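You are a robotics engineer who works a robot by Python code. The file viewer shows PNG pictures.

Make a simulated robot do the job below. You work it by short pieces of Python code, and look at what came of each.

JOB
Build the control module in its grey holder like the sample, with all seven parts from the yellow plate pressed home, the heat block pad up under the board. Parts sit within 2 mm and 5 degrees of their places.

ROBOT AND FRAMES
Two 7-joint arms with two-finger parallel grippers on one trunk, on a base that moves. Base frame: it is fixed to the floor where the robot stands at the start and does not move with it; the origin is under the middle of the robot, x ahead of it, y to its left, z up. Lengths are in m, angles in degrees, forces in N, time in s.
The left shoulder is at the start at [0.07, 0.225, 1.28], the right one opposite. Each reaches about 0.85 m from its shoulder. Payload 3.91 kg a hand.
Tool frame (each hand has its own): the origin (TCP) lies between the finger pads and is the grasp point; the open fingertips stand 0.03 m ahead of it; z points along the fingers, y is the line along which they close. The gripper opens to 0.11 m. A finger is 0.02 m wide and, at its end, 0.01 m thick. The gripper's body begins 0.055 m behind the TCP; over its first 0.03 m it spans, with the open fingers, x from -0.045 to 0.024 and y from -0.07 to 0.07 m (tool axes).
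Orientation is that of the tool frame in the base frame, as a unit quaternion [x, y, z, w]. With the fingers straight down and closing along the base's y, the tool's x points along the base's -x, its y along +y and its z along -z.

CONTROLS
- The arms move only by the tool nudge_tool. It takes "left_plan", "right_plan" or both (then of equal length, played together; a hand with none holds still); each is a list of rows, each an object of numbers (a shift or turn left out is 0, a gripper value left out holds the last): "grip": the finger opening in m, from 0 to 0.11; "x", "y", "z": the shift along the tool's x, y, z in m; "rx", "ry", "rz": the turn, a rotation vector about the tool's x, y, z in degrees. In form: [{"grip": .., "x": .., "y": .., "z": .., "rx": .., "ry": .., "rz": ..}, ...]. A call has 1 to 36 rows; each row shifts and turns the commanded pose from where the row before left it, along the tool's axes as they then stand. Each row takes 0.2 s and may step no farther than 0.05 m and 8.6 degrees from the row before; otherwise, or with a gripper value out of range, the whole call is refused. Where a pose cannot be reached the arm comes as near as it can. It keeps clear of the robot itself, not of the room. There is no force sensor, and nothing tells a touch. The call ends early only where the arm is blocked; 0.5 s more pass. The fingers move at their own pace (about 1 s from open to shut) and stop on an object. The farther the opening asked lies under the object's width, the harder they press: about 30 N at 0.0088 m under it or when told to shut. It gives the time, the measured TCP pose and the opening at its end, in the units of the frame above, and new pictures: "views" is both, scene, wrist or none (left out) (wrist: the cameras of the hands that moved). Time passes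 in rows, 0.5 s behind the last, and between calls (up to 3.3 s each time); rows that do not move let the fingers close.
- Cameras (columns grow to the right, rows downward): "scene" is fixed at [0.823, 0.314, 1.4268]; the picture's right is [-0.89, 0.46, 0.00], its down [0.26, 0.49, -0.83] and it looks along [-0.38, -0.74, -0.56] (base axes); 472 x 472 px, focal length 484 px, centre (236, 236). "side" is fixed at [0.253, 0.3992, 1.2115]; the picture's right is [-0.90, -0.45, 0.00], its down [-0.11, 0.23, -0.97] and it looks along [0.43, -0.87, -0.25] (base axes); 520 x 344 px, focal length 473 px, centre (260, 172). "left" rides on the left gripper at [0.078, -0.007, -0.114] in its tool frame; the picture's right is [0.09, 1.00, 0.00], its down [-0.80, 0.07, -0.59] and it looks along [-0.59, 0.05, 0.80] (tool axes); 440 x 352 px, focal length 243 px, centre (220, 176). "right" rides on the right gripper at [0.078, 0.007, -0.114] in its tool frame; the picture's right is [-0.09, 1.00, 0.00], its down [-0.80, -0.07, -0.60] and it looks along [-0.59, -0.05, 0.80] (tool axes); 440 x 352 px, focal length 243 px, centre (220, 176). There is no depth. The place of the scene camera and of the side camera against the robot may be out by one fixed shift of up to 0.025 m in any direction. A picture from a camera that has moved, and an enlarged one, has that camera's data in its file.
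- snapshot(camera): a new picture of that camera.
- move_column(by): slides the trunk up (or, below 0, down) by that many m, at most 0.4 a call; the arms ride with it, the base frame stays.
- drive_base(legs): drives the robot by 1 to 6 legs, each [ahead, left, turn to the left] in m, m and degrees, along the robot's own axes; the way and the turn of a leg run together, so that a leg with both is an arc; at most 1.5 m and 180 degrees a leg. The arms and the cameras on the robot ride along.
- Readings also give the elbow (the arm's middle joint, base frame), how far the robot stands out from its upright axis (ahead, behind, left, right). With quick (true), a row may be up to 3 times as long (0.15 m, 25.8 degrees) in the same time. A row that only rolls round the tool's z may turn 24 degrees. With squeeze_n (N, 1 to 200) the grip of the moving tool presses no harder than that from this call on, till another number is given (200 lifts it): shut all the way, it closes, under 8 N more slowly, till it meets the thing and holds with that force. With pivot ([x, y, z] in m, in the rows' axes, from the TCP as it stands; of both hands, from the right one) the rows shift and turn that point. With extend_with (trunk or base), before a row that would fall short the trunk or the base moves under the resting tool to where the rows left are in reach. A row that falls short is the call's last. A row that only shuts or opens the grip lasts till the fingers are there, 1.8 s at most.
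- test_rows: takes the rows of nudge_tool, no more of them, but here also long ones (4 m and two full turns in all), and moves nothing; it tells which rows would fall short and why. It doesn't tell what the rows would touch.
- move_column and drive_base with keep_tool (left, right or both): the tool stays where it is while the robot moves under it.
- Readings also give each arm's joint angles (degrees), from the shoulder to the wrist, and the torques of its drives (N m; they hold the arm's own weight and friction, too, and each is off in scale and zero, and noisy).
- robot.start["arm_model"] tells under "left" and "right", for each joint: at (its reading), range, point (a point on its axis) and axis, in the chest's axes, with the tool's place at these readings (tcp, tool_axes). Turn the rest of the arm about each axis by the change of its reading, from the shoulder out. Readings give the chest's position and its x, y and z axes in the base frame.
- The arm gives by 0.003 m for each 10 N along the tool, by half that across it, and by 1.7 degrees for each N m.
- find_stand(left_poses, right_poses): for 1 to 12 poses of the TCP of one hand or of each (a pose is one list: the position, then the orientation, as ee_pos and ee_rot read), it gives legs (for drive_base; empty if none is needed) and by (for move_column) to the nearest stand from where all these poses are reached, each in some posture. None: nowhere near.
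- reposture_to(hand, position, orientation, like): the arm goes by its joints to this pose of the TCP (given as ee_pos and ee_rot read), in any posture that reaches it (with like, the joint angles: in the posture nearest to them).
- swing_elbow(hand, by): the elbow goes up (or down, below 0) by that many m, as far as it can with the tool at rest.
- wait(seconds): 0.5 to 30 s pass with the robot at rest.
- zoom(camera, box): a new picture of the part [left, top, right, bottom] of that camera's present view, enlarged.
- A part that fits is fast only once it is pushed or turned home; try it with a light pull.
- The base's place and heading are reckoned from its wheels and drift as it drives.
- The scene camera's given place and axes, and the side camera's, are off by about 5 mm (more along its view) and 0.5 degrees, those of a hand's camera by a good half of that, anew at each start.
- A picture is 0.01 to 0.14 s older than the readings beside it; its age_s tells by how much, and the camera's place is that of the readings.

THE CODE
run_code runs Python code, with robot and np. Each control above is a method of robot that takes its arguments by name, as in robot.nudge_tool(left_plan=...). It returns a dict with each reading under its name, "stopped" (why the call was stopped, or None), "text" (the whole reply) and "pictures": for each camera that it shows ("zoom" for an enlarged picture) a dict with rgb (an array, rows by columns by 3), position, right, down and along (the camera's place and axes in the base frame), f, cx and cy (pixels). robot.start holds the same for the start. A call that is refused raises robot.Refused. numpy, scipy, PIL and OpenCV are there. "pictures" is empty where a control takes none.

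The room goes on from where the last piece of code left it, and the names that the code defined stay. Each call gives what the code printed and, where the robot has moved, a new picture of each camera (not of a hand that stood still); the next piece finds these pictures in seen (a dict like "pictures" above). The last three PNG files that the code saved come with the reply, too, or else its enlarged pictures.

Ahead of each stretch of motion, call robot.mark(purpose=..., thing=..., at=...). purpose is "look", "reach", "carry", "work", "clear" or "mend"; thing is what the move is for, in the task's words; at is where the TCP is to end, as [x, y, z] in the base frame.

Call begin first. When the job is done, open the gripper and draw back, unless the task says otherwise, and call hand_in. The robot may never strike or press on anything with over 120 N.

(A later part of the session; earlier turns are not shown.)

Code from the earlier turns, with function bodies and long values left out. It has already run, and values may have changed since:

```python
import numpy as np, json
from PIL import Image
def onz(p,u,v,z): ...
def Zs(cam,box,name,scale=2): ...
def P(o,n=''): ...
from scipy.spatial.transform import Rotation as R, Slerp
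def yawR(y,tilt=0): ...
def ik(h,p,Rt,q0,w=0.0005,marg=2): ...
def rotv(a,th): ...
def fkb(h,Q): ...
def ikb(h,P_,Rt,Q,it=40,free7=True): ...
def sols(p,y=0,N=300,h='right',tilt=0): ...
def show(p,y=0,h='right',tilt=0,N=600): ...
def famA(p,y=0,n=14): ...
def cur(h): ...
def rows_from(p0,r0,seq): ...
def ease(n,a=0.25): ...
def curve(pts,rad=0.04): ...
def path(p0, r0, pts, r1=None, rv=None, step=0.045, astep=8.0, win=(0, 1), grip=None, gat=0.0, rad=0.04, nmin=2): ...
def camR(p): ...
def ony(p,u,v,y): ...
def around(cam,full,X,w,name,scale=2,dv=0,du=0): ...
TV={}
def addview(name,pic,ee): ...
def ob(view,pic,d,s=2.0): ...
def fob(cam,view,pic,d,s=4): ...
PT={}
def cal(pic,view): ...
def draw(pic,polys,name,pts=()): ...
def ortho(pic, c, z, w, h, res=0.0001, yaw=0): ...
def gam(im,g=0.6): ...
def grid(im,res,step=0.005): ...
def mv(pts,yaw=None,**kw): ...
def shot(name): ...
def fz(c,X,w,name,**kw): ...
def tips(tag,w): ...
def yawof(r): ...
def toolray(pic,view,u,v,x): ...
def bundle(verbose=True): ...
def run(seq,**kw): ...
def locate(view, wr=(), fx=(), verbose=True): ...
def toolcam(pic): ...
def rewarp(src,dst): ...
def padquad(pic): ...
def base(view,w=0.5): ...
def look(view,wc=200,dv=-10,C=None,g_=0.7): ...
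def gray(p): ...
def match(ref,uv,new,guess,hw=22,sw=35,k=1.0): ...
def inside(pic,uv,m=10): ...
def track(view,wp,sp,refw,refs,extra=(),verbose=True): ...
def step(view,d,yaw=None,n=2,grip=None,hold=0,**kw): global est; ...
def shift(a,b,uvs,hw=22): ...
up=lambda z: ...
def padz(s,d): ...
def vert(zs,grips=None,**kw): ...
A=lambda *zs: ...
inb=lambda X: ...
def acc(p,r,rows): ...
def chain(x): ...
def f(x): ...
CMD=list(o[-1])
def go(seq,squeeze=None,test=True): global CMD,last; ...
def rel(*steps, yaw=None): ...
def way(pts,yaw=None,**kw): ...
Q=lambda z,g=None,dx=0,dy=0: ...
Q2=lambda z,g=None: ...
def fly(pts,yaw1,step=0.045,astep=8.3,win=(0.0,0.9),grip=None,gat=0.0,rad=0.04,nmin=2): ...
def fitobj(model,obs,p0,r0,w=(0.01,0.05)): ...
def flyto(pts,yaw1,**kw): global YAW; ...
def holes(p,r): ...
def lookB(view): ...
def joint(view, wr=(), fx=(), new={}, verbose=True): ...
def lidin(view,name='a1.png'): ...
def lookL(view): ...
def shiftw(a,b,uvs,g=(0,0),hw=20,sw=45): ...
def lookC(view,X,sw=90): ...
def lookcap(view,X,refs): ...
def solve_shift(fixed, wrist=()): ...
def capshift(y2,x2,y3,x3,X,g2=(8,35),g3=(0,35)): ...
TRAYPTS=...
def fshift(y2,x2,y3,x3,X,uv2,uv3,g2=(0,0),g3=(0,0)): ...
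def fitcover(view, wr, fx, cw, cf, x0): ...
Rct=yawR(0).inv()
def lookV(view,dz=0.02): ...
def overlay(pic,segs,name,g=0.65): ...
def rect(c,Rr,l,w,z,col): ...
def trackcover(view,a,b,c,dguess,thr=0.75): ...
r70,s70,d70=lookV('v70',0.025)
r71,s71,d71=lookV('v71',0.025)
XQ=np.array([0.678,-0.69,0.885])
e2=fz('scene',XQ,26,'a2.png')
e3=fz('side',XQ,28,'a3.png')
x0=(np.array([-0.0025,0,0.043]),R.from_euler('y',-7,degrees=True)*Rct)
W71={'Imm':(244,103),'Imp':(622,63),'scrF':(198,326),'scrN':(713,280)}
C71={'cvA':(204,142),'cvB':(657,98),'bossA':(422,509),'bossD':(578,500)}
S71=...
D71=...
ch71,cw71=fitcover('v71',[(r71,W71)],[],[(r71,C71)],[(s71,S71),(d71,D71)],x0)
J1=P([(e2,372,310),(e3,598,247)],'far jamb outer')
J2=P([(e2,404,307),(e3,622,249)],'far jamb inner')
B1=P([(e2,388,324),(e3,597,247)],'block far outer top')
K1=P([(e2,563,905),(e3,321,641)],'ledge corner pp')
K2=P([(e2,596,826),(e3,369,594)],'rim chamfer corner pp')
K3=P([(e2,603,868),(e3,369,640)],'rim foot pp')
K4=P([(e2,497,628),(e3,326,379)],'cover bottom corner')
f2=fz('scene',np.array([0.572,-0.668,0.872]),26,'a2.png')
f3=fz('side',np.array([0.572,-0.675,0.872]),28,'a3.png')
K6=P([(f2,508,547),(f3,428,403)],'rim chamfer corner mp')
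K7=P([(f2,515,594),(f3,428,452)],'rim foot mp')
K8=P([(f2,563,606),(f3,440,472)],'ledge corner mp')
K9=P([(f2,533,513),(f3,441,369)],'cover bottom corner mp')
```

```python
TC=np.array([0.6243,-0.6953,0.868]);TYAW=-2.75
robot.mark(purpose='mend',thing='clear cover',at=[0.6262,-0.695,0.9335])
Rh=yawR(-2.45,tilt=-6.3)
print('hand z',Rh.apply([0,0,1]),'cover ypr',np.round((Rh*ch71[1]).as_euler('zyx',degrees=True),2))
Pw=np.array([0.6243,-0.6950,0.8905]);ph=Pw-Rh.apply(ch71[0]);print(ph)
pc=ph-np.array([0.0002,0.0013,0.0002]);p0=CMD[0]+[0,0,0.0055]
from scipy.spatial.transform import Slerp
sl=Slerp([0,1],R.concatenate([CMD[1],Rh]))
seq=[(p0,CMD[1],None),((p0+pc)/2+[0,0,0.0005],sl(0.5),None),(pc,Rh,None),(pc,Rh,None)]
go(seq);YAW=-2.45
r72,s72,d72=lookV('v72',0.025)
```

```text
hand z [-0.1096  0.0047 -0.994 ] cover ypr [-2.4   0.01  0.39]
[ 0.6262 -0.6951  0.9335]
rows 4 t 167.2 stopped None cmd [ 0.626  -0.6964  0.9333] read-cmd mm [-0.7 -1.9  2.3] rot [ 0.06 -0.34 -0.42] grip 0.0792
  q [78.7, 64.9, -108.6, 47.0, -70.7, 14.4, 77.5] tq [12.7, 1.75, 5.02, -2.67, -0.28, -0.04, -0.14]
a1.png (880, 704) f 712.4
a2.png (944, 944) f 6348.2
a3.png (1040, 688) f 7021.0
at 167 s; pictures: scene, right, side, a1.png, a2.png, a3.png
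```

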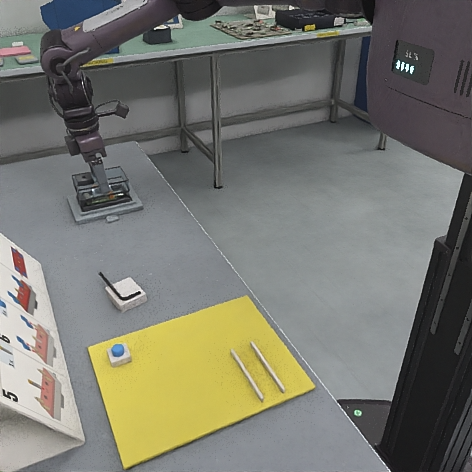

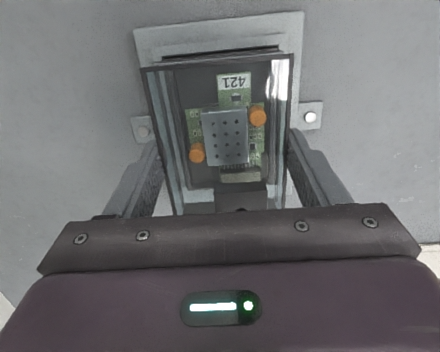

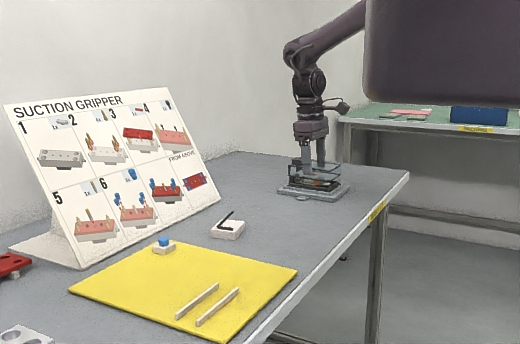

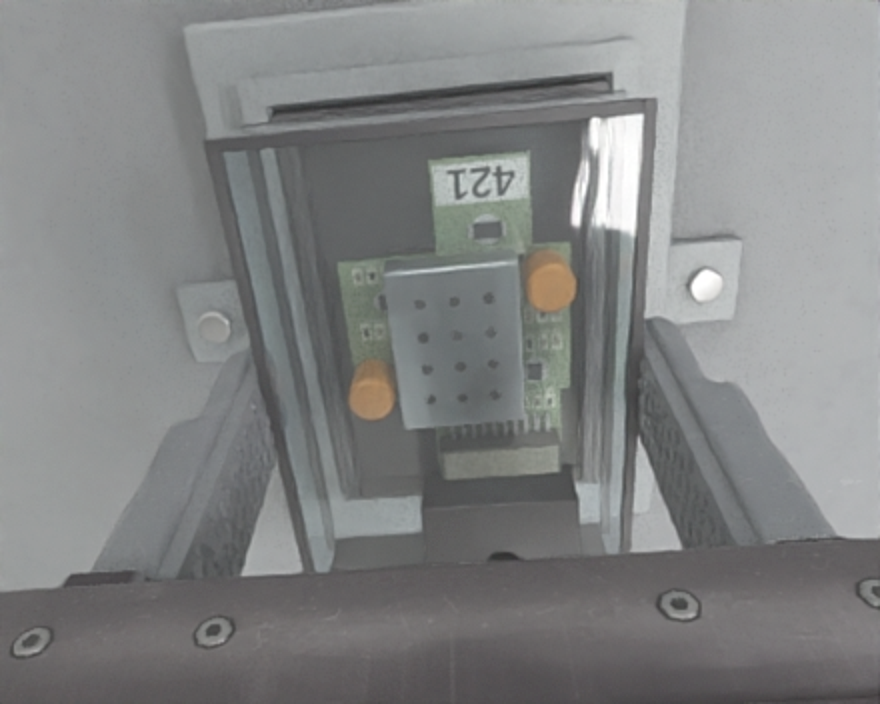

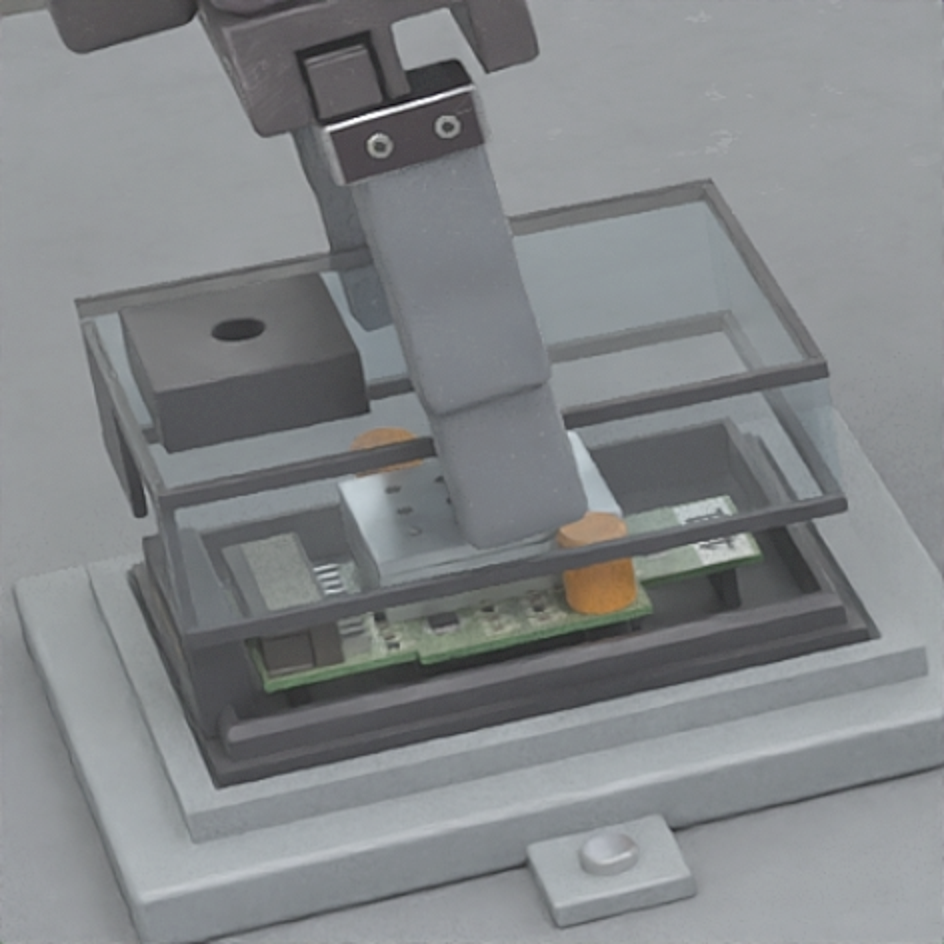

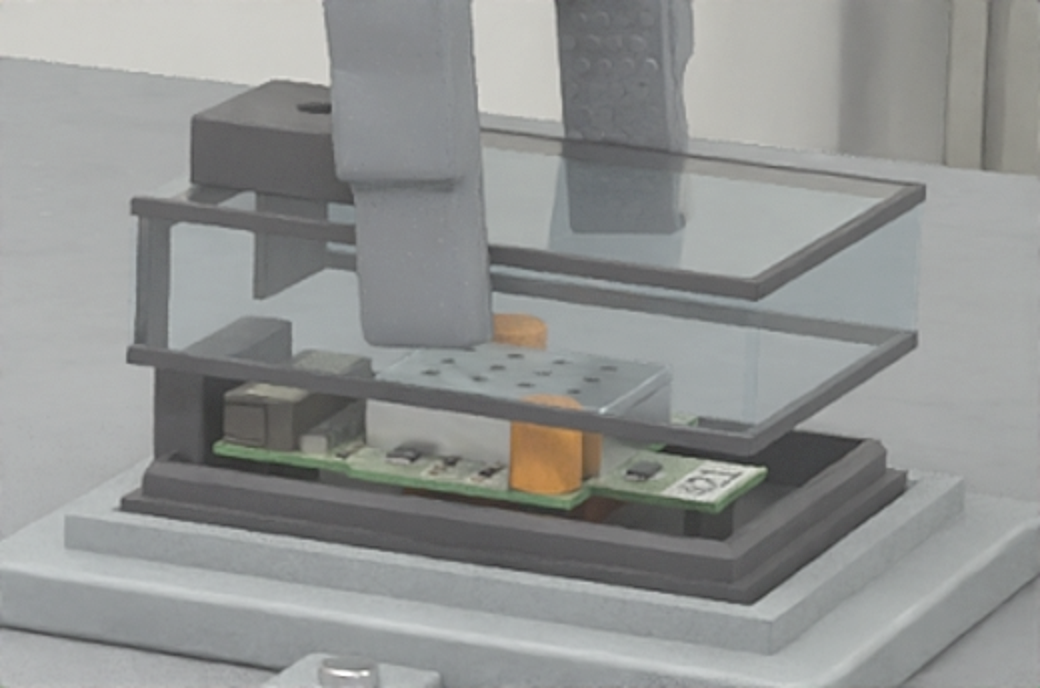

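```python
W72={'Imm':(268,108),'Imp':(613,71),'scrF':(212,327),'scrN':(706,285)}
C72={'cvA':(205,141),'cvB':(657,97),'bossA':(422,509),'bossD':(578,500)}
S72={'cvD':(74,300),'cvA':(712,178),'cvB':(827,362),'cvC':(160,494),'cbB':(847,509),'cbC':(185,645),'boss':(238,329),'bossC':(154,392),'bossD':(357,353),'bossA':(319,273),'bossB':(119,310)}
D72={'cvC':(131,199),'cbC':(127,361),'cvB':(756,285),'cbB':(750,454),'cvA':(925,185),'cbA':(918,345),'bossC':(192,118),'bossB':(273,81)}
ch,cw=fitcover('v72',[(r72,W72)],[],[(r72,C72)],[(s72,S72),(d72,D72)],ch71)
print('cover - tray mm',np.round((cw[0]-TC)*1000,2))
def corners():
    e2=fz('scene',XQ,26,'a2.png');e3=fz('side',XQ,28,'a3.png')
    f2=fz('scene',np.array([0.572,-0.668,0.872]),26,'a2.png');f3=fz('side',np.array([0.572,-0.675,0.872]),28,'a3.png')
    Image.fromarray(gam(np.hstack([e2['rgb'],f2['rgb']]),0.5)).save('a2.png');Image.fromarray(gam(np.vstack([e3['rgb'],f3['rgb']]),0.5)).save('a3.png')
    return e2,e3,f2,f3
E72=corners()
```

```text
TCP [ 0.626  -0.6969  0.934 ] yaw -2.82 z [-0.1051  0.0052 -0.9945] true-cmd [-0.  -0.5  0.7]
res [-0.9 -0.8  0.   0.1  0.1  0.7  0.6  0.3  0.4 -0.5 -0.4  0.8  0.5 -0.4 -0.1 -0.2  0.7  0.4 -0.9  0.8 -1.3  0.6 -1.3  2.1 -1.  -0.2  1.9  1.   0.3 -0.  -0.
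 -1.5  0.5 -0.7  0.7 -0.4  0.7  0.2  0.6  0.5  0.7 -0.   0.3  0.2 -0.6 -0.4 -0.9 -0.4 -1.6 -0.9  0.8 -1.5  0.9 -0.2  0.   0.8 -0.2 -0.  -0.1 -0.2  0.  -0.1
 -0.1  0.1 -0.1  0.1]
cover in tool mm [-2.7 -0.1 42.7] rot [-0.2  -6.42  0.08]
cover world [ 0.6242 -0.6969  0.8912] ypr [-2.91 -0.39  0.18]
cover - tray mm [-0.11 -1.63 23.24]
a2.png (944, 944) f 15493.8
a3.png (1040, 688) f 15122.2
a2.png (944, 944) f 15493.8
a3.png (1040, 688) f 15122.2
at 167 s; pictures: a2.png, a3.png
```

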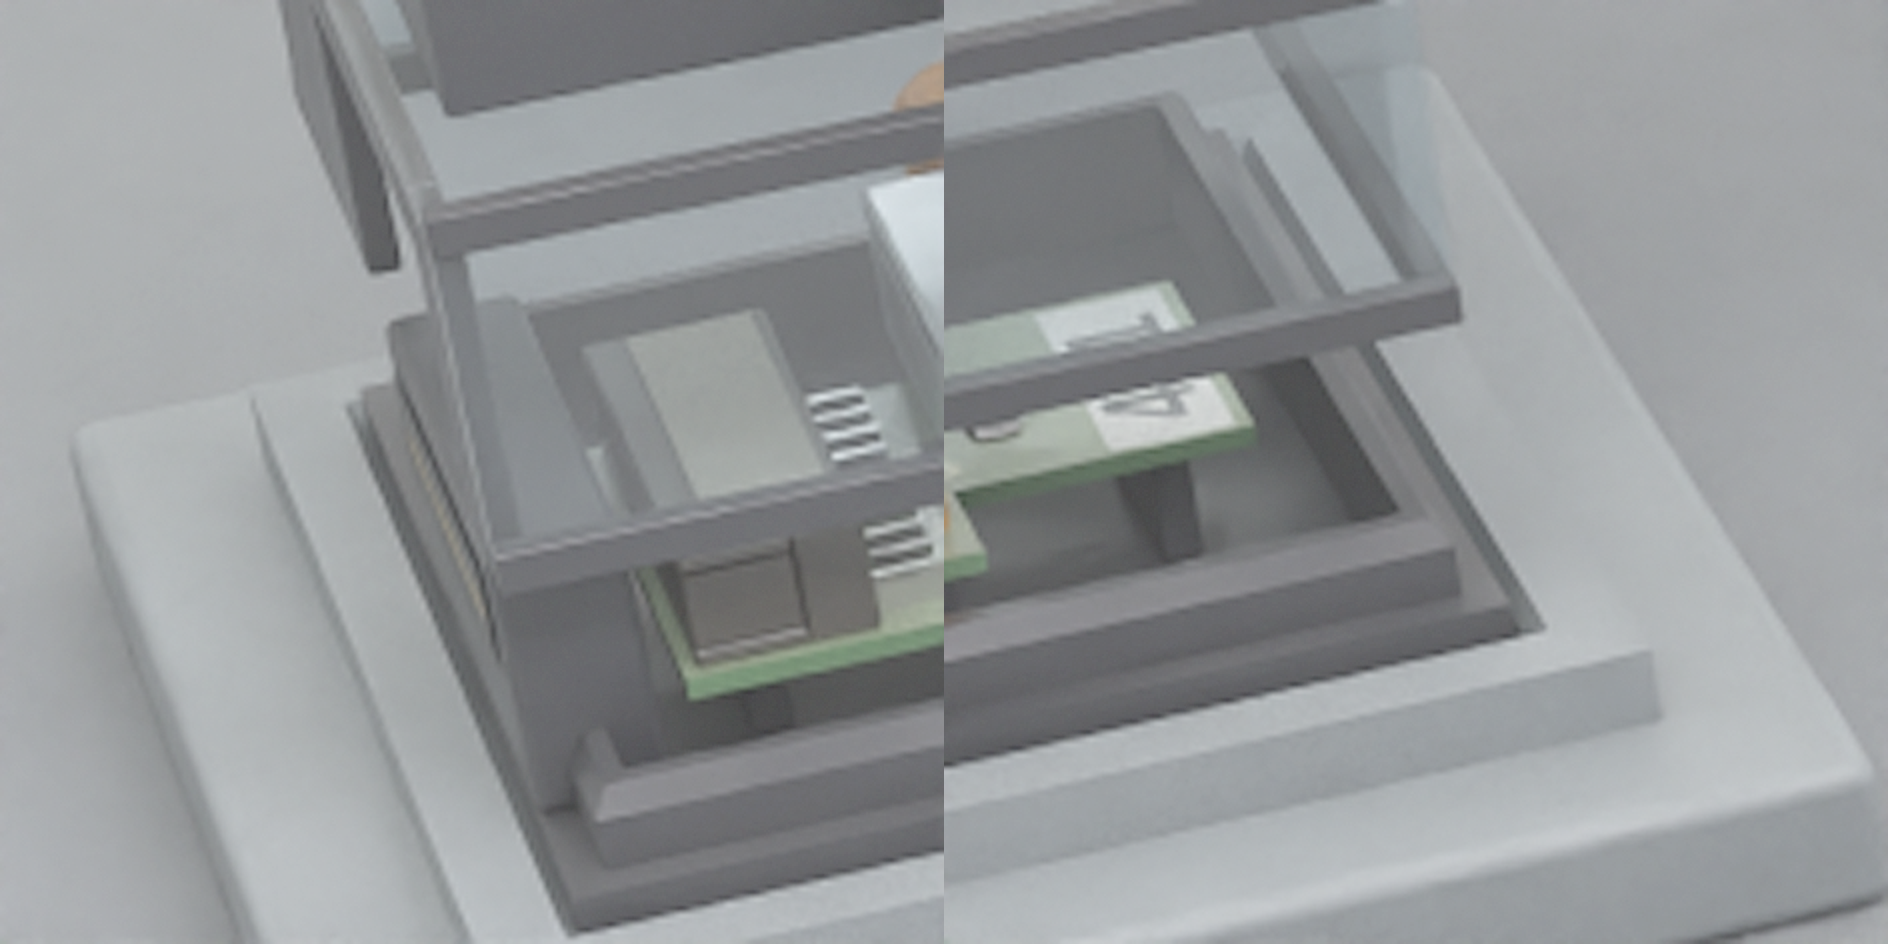

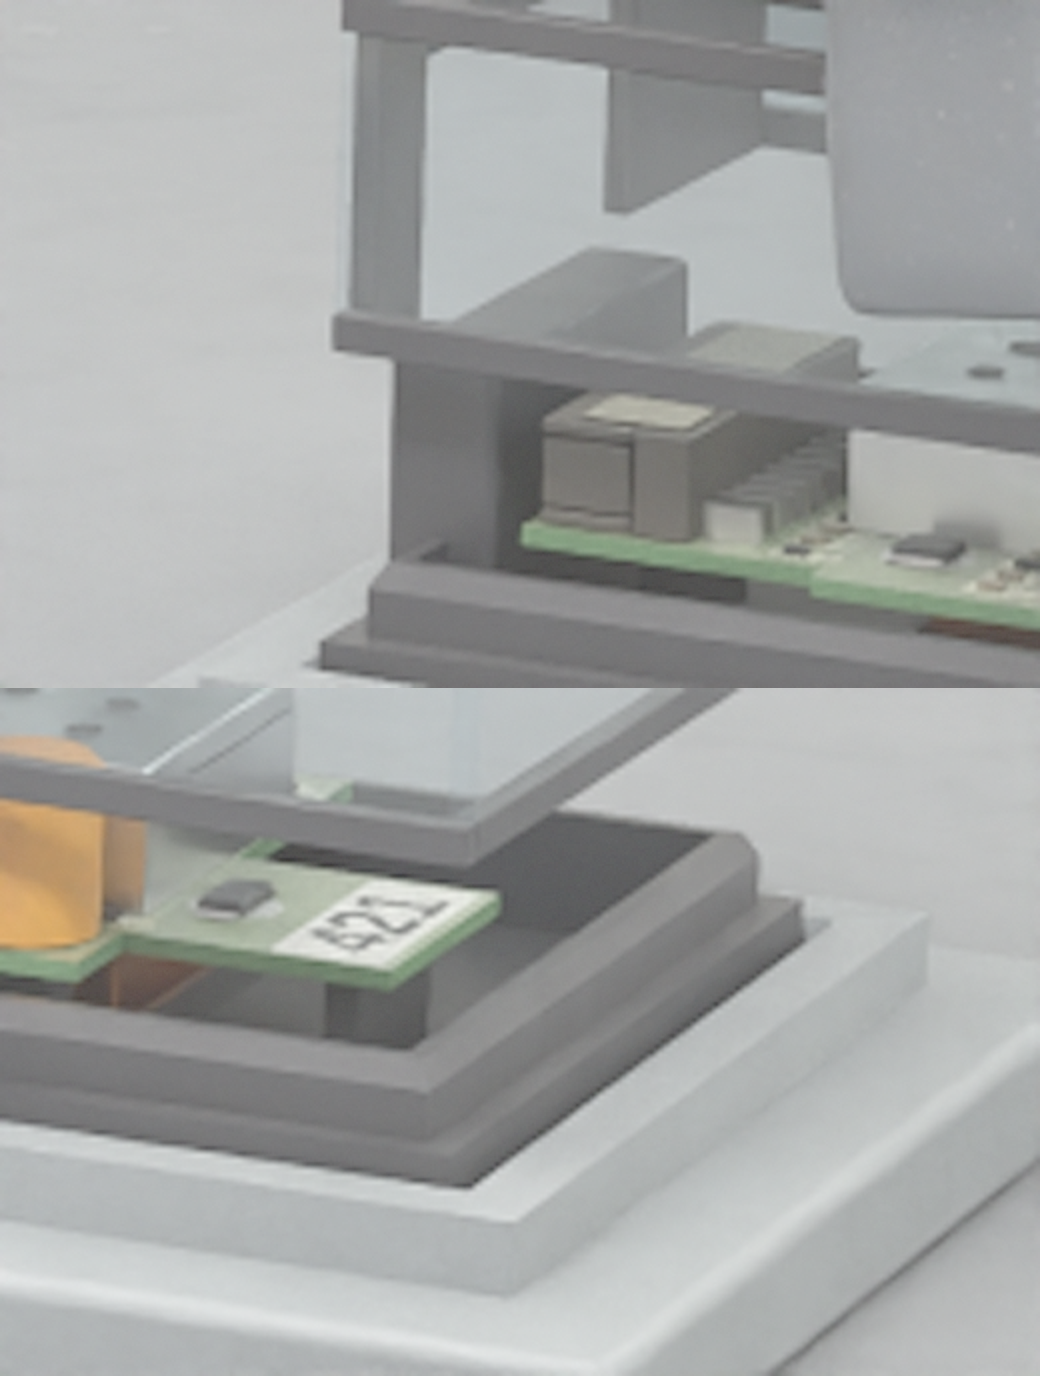

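```python
def cmpc(E,pp,mp_,jb=None):
    e2,e3,f2,f3=E
    A=P([(e2,*pp[0]),(e3,*pp[1])],'cover pp');B=P([(f2,*mp_[0]),(f3,*mp_[1])],'cover mp')
    print('vs ledge',np.round((A-K1)*1000,1),np.round((B-K8)*1000,1),' vs rim',np.round((A-(K2+K3)/2)*1000,1),np.round((B-(K6+K7)/2)*1000,1))
    if jb: J=P([(e2,*jb[0]),(e3,*jb[1])],'jamb');print('jamb-block',np.round((J-B1)*1000,1))
cmpc(E72,((499,593),(333,349)),((518,320),(472,177)),((370,273),(606,211)))
```

```text
cover pp [ 0.6818 -0.6602  0.8915] [0. 0.]
cover mp [ 0.5702 -0.6551  0.8905] [0.2 0.2]
vs ledge [-0.3 -1.1 23.8] [-0.6 -2.7 22.2]  vs rim [ 3.   1.  21.7] [-2.9  1.  20.2]
jamb [ 0.6791 -0.7109  0.891 ] [0. 0.]
jamb-block [ 0.2 -2.6  2.6]
at 167 s; pictures: none, as the robot has not moved
```

```python
go(rel((0,1.4,-0.5),(0,1.4,-1.0),(0,1.4,-1.0)))
E73=corners()
def dcorn(Ea,Eb,uv,g=((0,0),(0,0))):
    out=[]
    for (i,j),(ua,ub),X in zip(((0,1),(2,3)),uv,(K4,K9)):
        a=shiftw(Ea[i],Eb[i],[ua],g=g[0],hw=22,sw=40)[0];b=shiftw(Ea[j],Eb[j],[ub],g=g[1],hw=22,sw=40)[0];print(a,b)
        out.append(solve_shift([(Ea[i],X,a),(Ea[j],X,b)]))
    return out
dcorn(E72,E73,(((505,575),(340,332)),((505,300),(470,150))),g=((8,20),(-8,15)))
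w=shot('v73');r73=cal(Zs('right',[70,20,370,260],'a1.png'),'v73')
print(shiftw(r72,r73,[(268,108),(613,71),(706,285),(480,180),(372,395)],hw=14,sw=15))
```

```text
rows 3 t 167.9 stopped None cmd [ 0.626  -0.695   0.9323] read-cmd mm [ 0.9 -0.7  0.4] rot [ 0.06 -0.34 -0.42] grip 0.0792
  q [78.3, 64.8, -108.4, 47.2, -70.5, 14.3, 77.9] tq [13.2, 2.42, 5.57, -2.57, -0.3, -0.1, -0.15]
a2.png (944, 944) f 15493.8
a3.png (1040, 688) f 15122.2
a2.png (944, 944) f 15493.8
a3.png (1040, 688) f 15122.2
[ 9.  46.5] [-23.3  34.4]
shift mm [ 0.52  3.22 -1.96] res [-0.2  1.3  0.8 -1.3]
[ 1.  45.3] [16. 11.]
shift mm [-0.22 -0.81 -2.51] res [  3.1 -20.2 -11.1  18.6]
a1.png (880, 704) f 712.4
[array([-11.1,  -2.6]), array([-7.5, -2.9]), array([-5.1, -0.1]), array([-9.9, -1.2]), array([-9.3,  0.4])]
at 168 s; pictures: scene, side, a2.png, a3.png, a1.png
```

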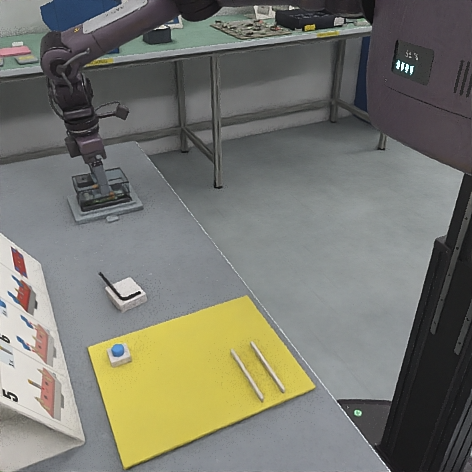

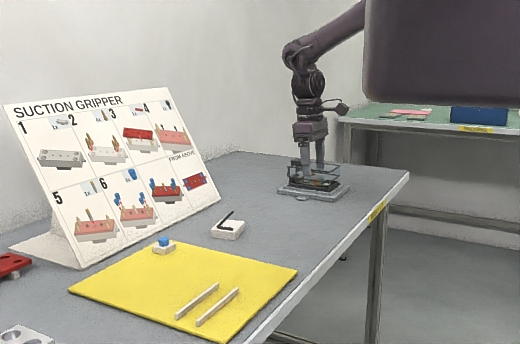

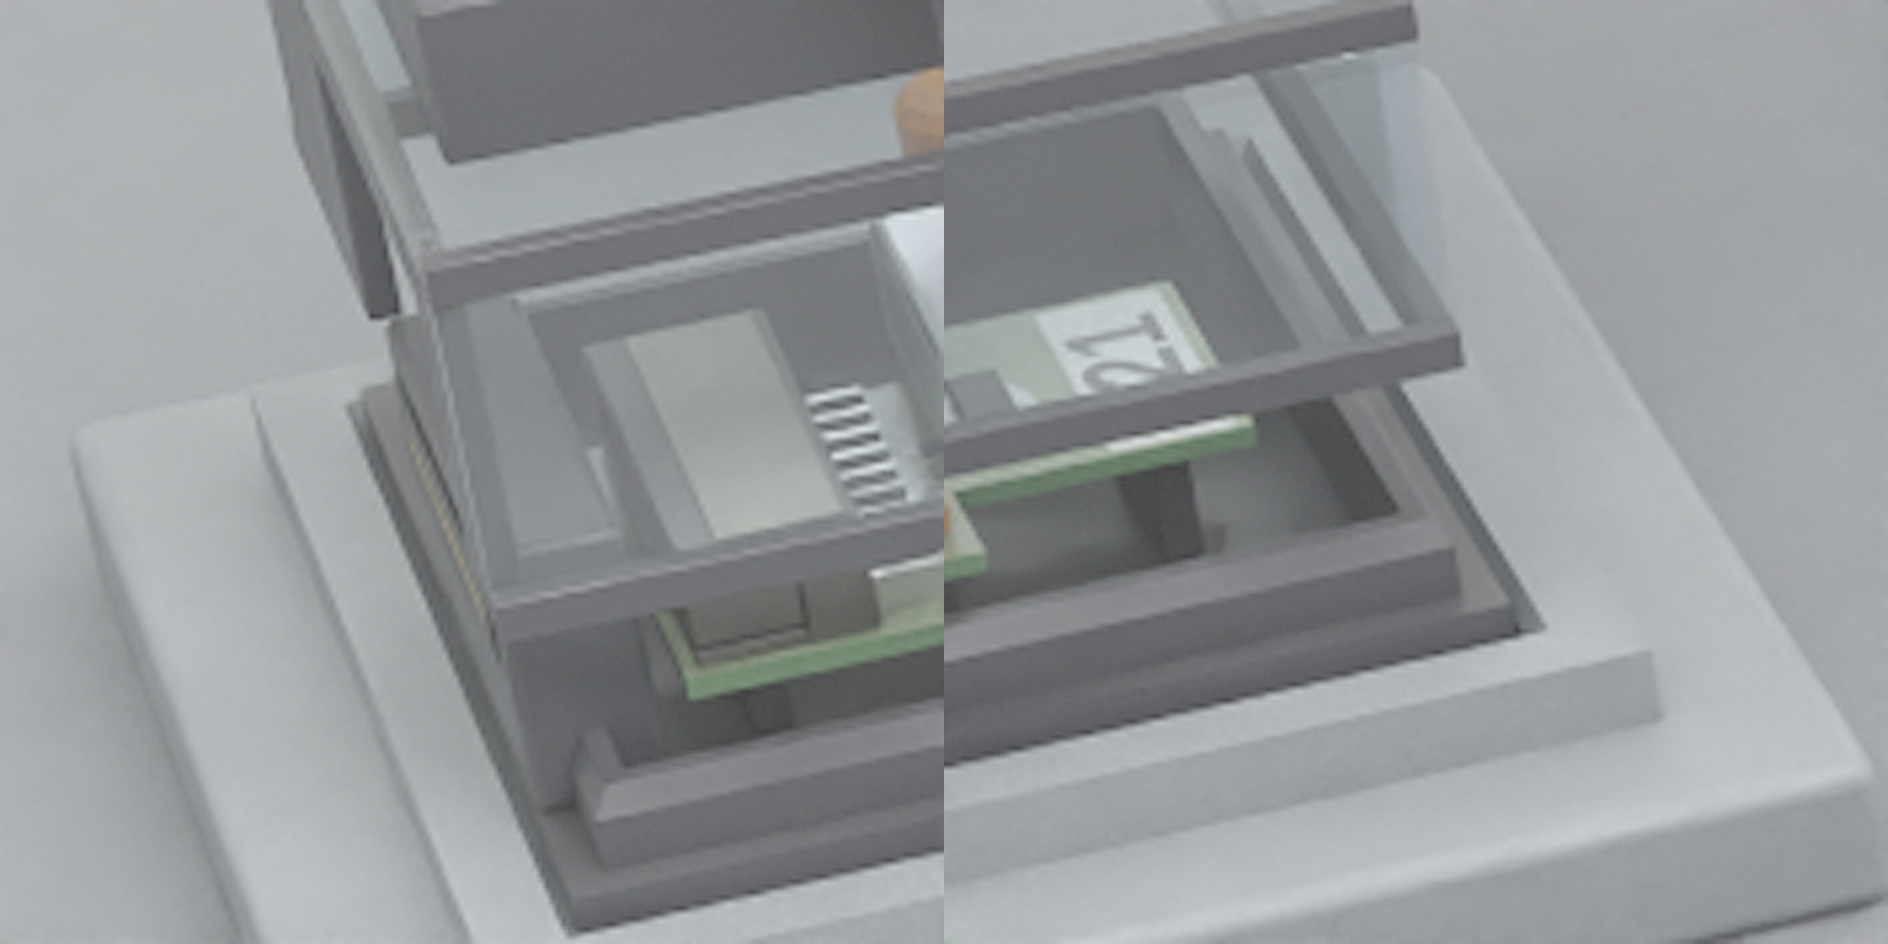

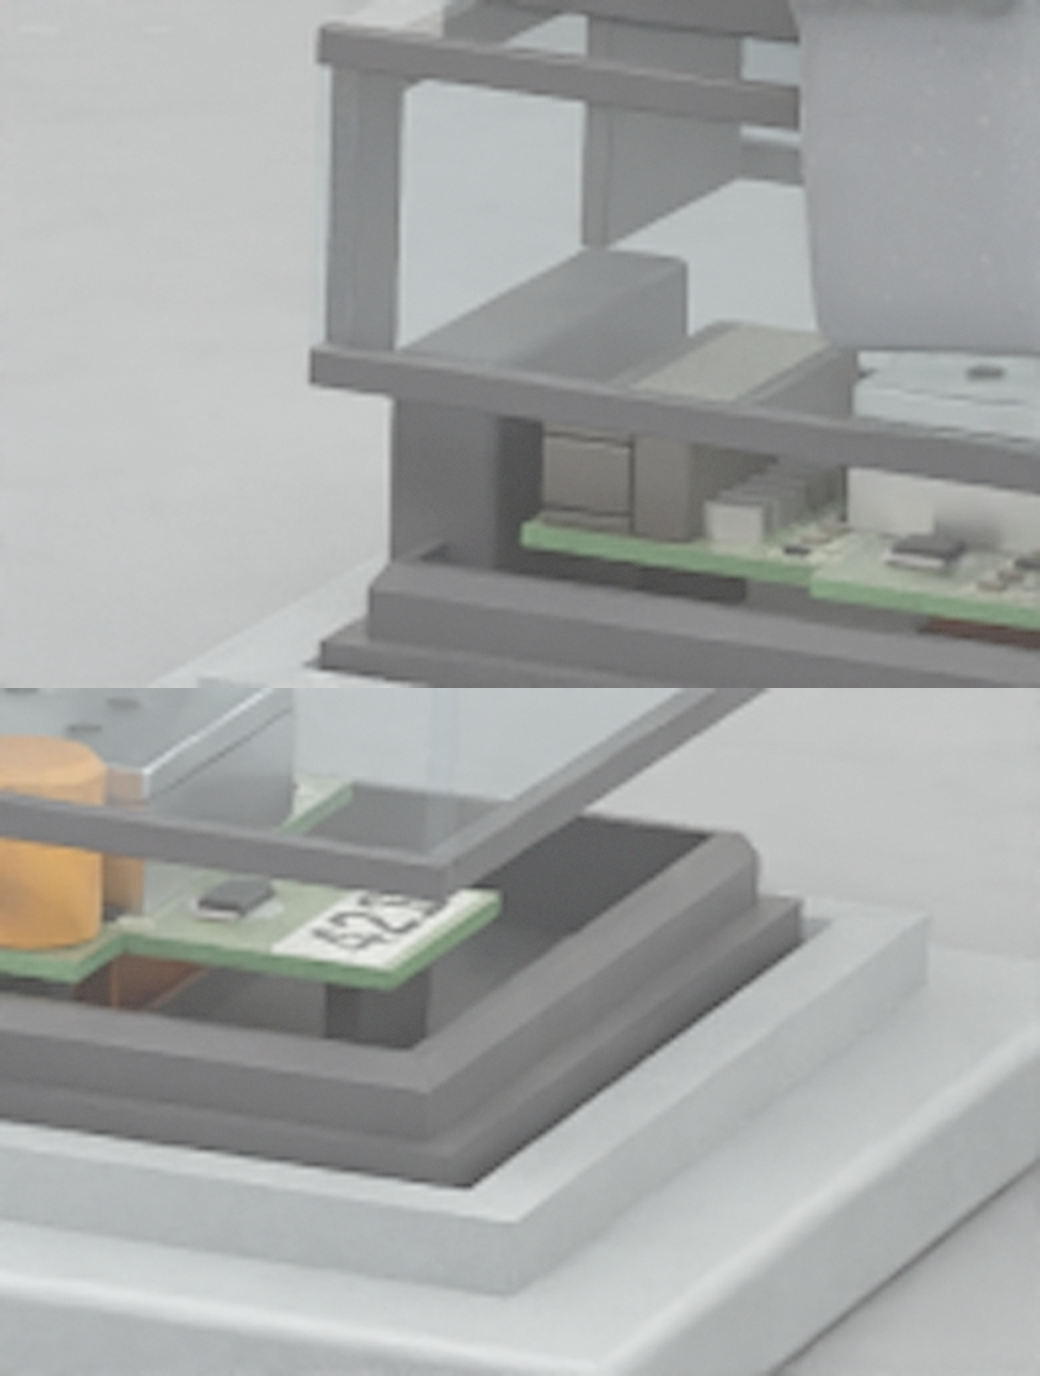

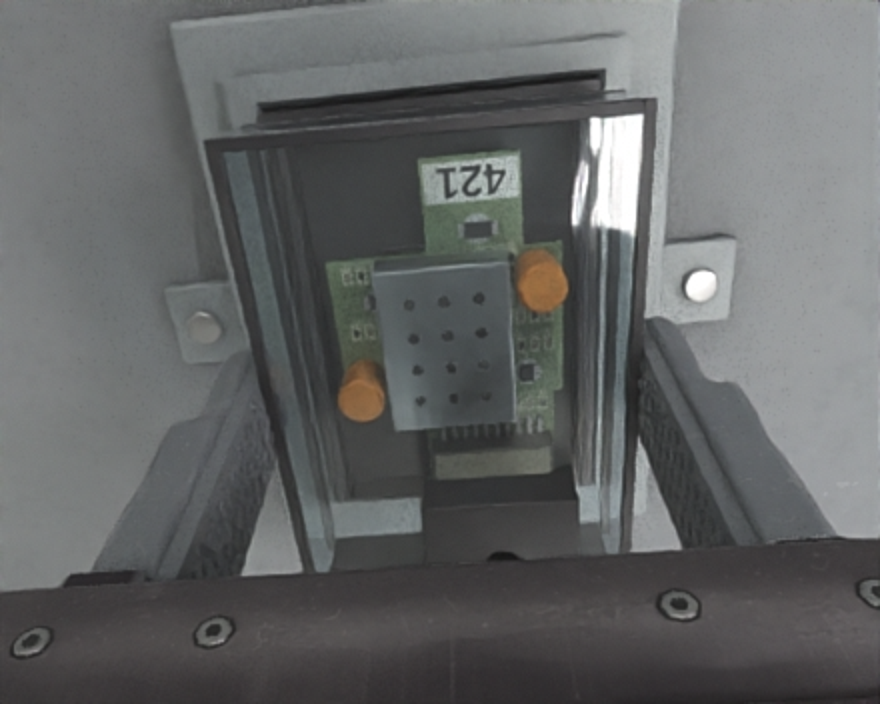

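```python
cmpc(E73,((500,641),(310,383)),((520,365),(446,211)),((370,320),(583,245)))
print(solve_shift([(E72[0],K4,(0.5,47.5)),(E72[1],K4,(-23.3,34.2))],[(cal(r72,'v72'),PT['m_mp'],(-9.8,0.3))]))
```

```text
cover pp [ 0.6827 -0.6578  0.8892] [0. 0.]
cover mp [ 0.5713 -0.6523  0.8884] [0.2 0.2]
vs ledge [ 0.6  1.3 21.5] [ 0.4  0.1 20.1]  vs rim [ 4.   3.4 19.4] [-1.9  3.8 18.1]
jamb [ 0.6801 -0.7085  0.8886] [0. 0.]
jamb-block [ 1.2 -0.3  0.2]
shift mm [ 0.95  2.33 -2.3 ] res [-0.   0.3  0.1 -0.3  0.   0.1]
[ 0.0009  0.0023 -0.0023]
at 168 s; pictures: none, as the robot has not moved
```

```python
go(rel((-0.4,-0.5,0),(-0.4,-0.5,0)))
E74=corners()
a=shiftw(E73[0],E74[0],[(385,305),(440,150),(450,285)],hw=20,sw=25);b=shiftw(E73[1],E74[1],[(318,365),(325,45),(590,225)],hw=20,sw=25);print(a,b)
d=solve_shift([(E73[0],K4,np.nanmedian(a,0)),(E73[1],K4,np.nanmedian(b,0))])
```

```text
rows 2 t 168.4 stopped None cmd [ 0.6256 -0.6955  0.9323] read-cmd mm [ 1.1 -0.2  0.1] rot [ 0.06 -0.34 -0.42] grip 0.0792
  q [78.3, 64.8, -108.4, 47.3, -70.4, 14.3, 77.9] tq [13.15, 2.7, 5.52, -2.37, -0.31, -0.08, -0.12]
a2.png (944, 944) f 15493.8
a3.png (1040, 688) f 15122.2
a2.png (944, 944) f 15493.8
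a3.png (1040, 688) f 15122.2
[array([2.9, 3.4]), array([4.1, 3.4]), array([21.7, -1. ])] [array([1.4, 3.8]), array([2.5, 4.4]), array([1.4, 2.1])]
shift mm [-0.19  0.16 -0.24] res [-0.  0.  0. -0.]
at 168 s; pictures: scene, side, a2.png, a3.png
```

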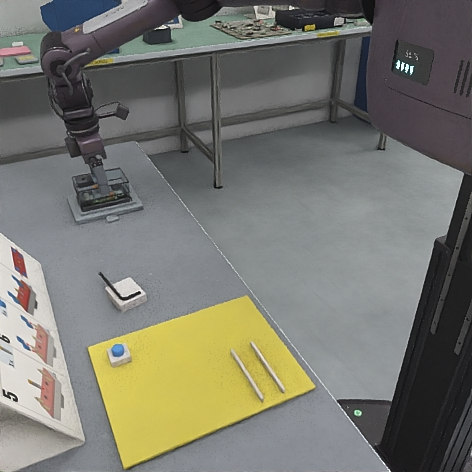

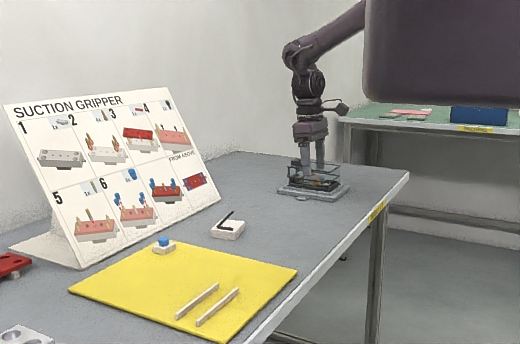

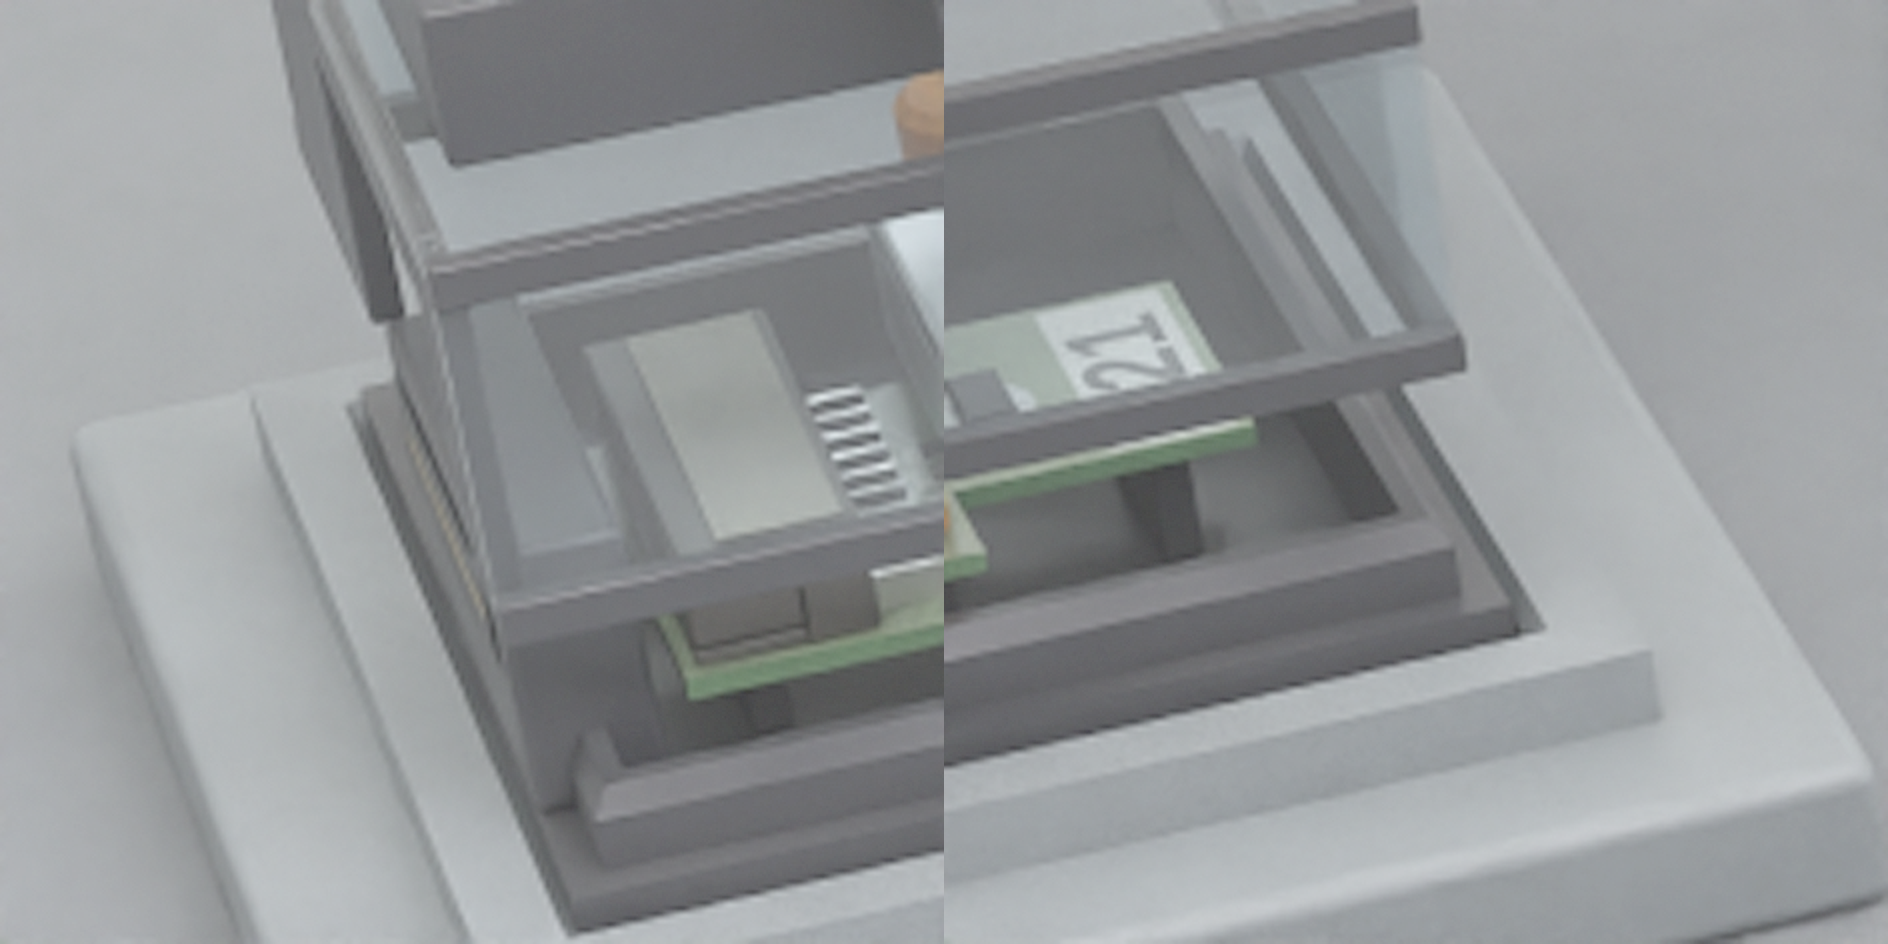

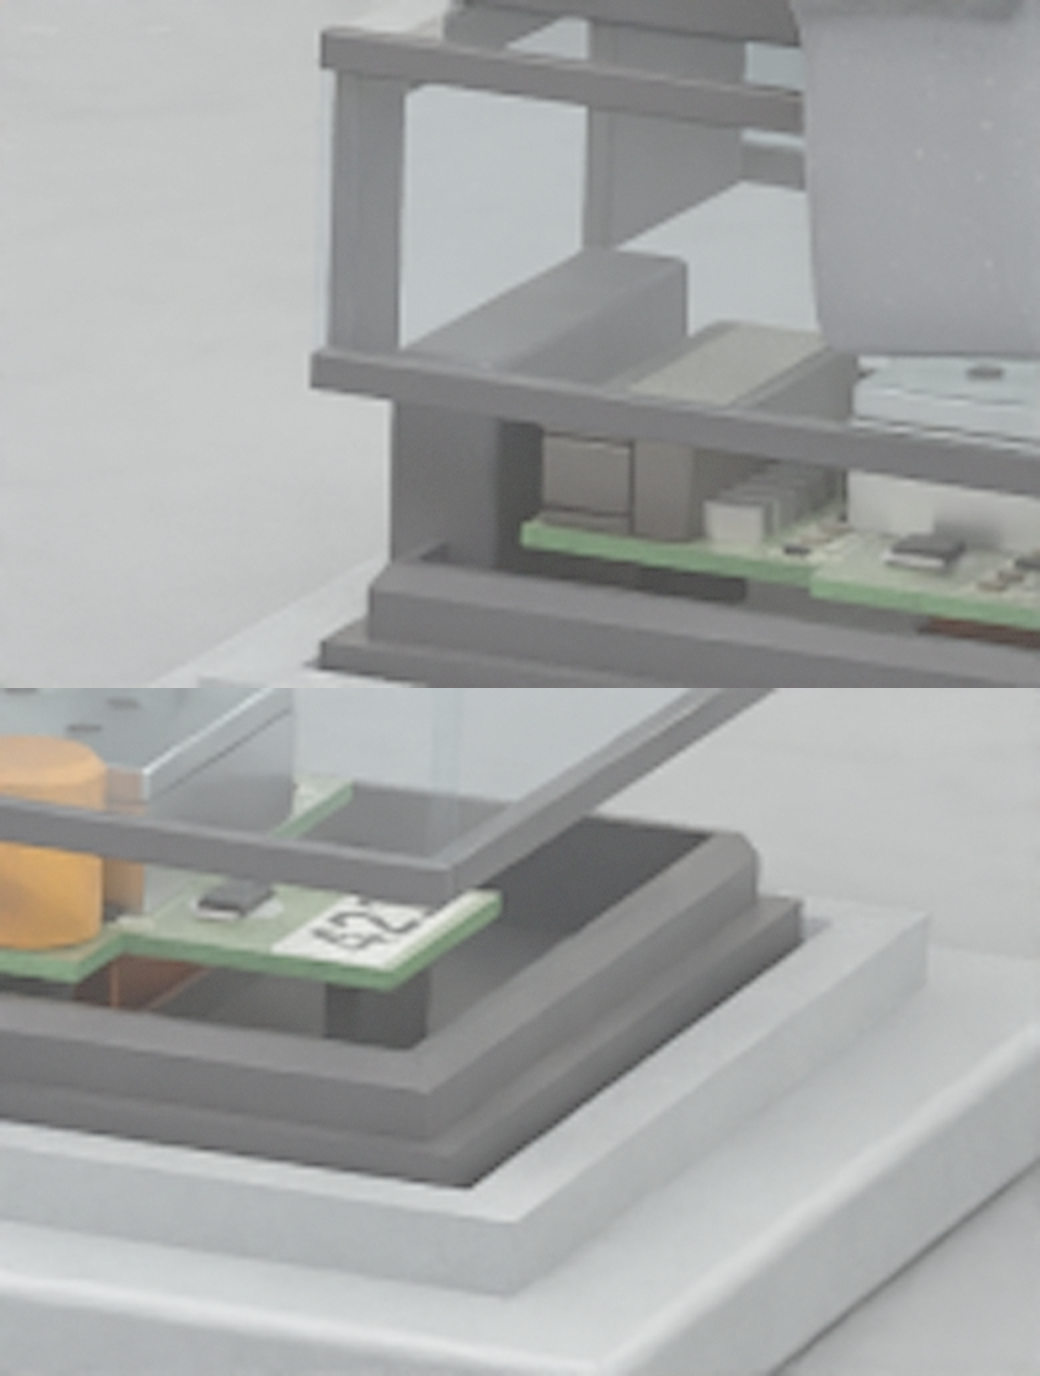

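```python
go(rel((-0.2,-0.4,-0.6),(-0.2,-0.4,-2.5),(-0.2,-0.4,-2.5)))
E75=corners()
a=shiftw(E74[0],E75[0],[(440,155),(455,290)],g=(8,30),hw=20,sw=30);b=shiftw(E74[1],E75[1],[(320,370),(327,50)],g=(5,30),hw=20,sw=30);print(a,b)
d=solve_shift([(E73[0],K4,np.nanmedian(a,0)),(E73[1],K4,np.nanmedian(b,0))])
a=shiftw(E74[2],E75[2],[(510,355),(465,25)],g=(8,30),hw=20,sw=30);print(a)
```

```text
rows 3 t 169.1 stopped None cmd [ 0.6254 -0.6959  0.9298] read-cmd mm [ 1.  -1.7  0.1] rot [ 0.06 -0.34 -0.42] grip 0.0792
  q [77.9, 64.7, -108.4, 46.9, -70.1, 14.6, 77.9] tq [12.89, 2.56, 5.28, -2.51, -0.22, -0.11, -0.15]
a2.png (944, 944) f 15493.8
a3.png (1040, 688) f 15122.2
a2.png (944, 944) f 15493.8
a3.png (1040, 688) f 15122.2
[array([14. , 24.5]), array([33.7, 21. ])] [array([11.4, 28.3]), array([10.7, 28.9])]
shift mm [-1.15  0.31 -2.03] res [-0.1  1.   0.6 -0.9]
[array([10.2, 24.7]), array([10.1, 25.1])]
at 169 s; pictures: scene, side, a2.png, a3.png
```

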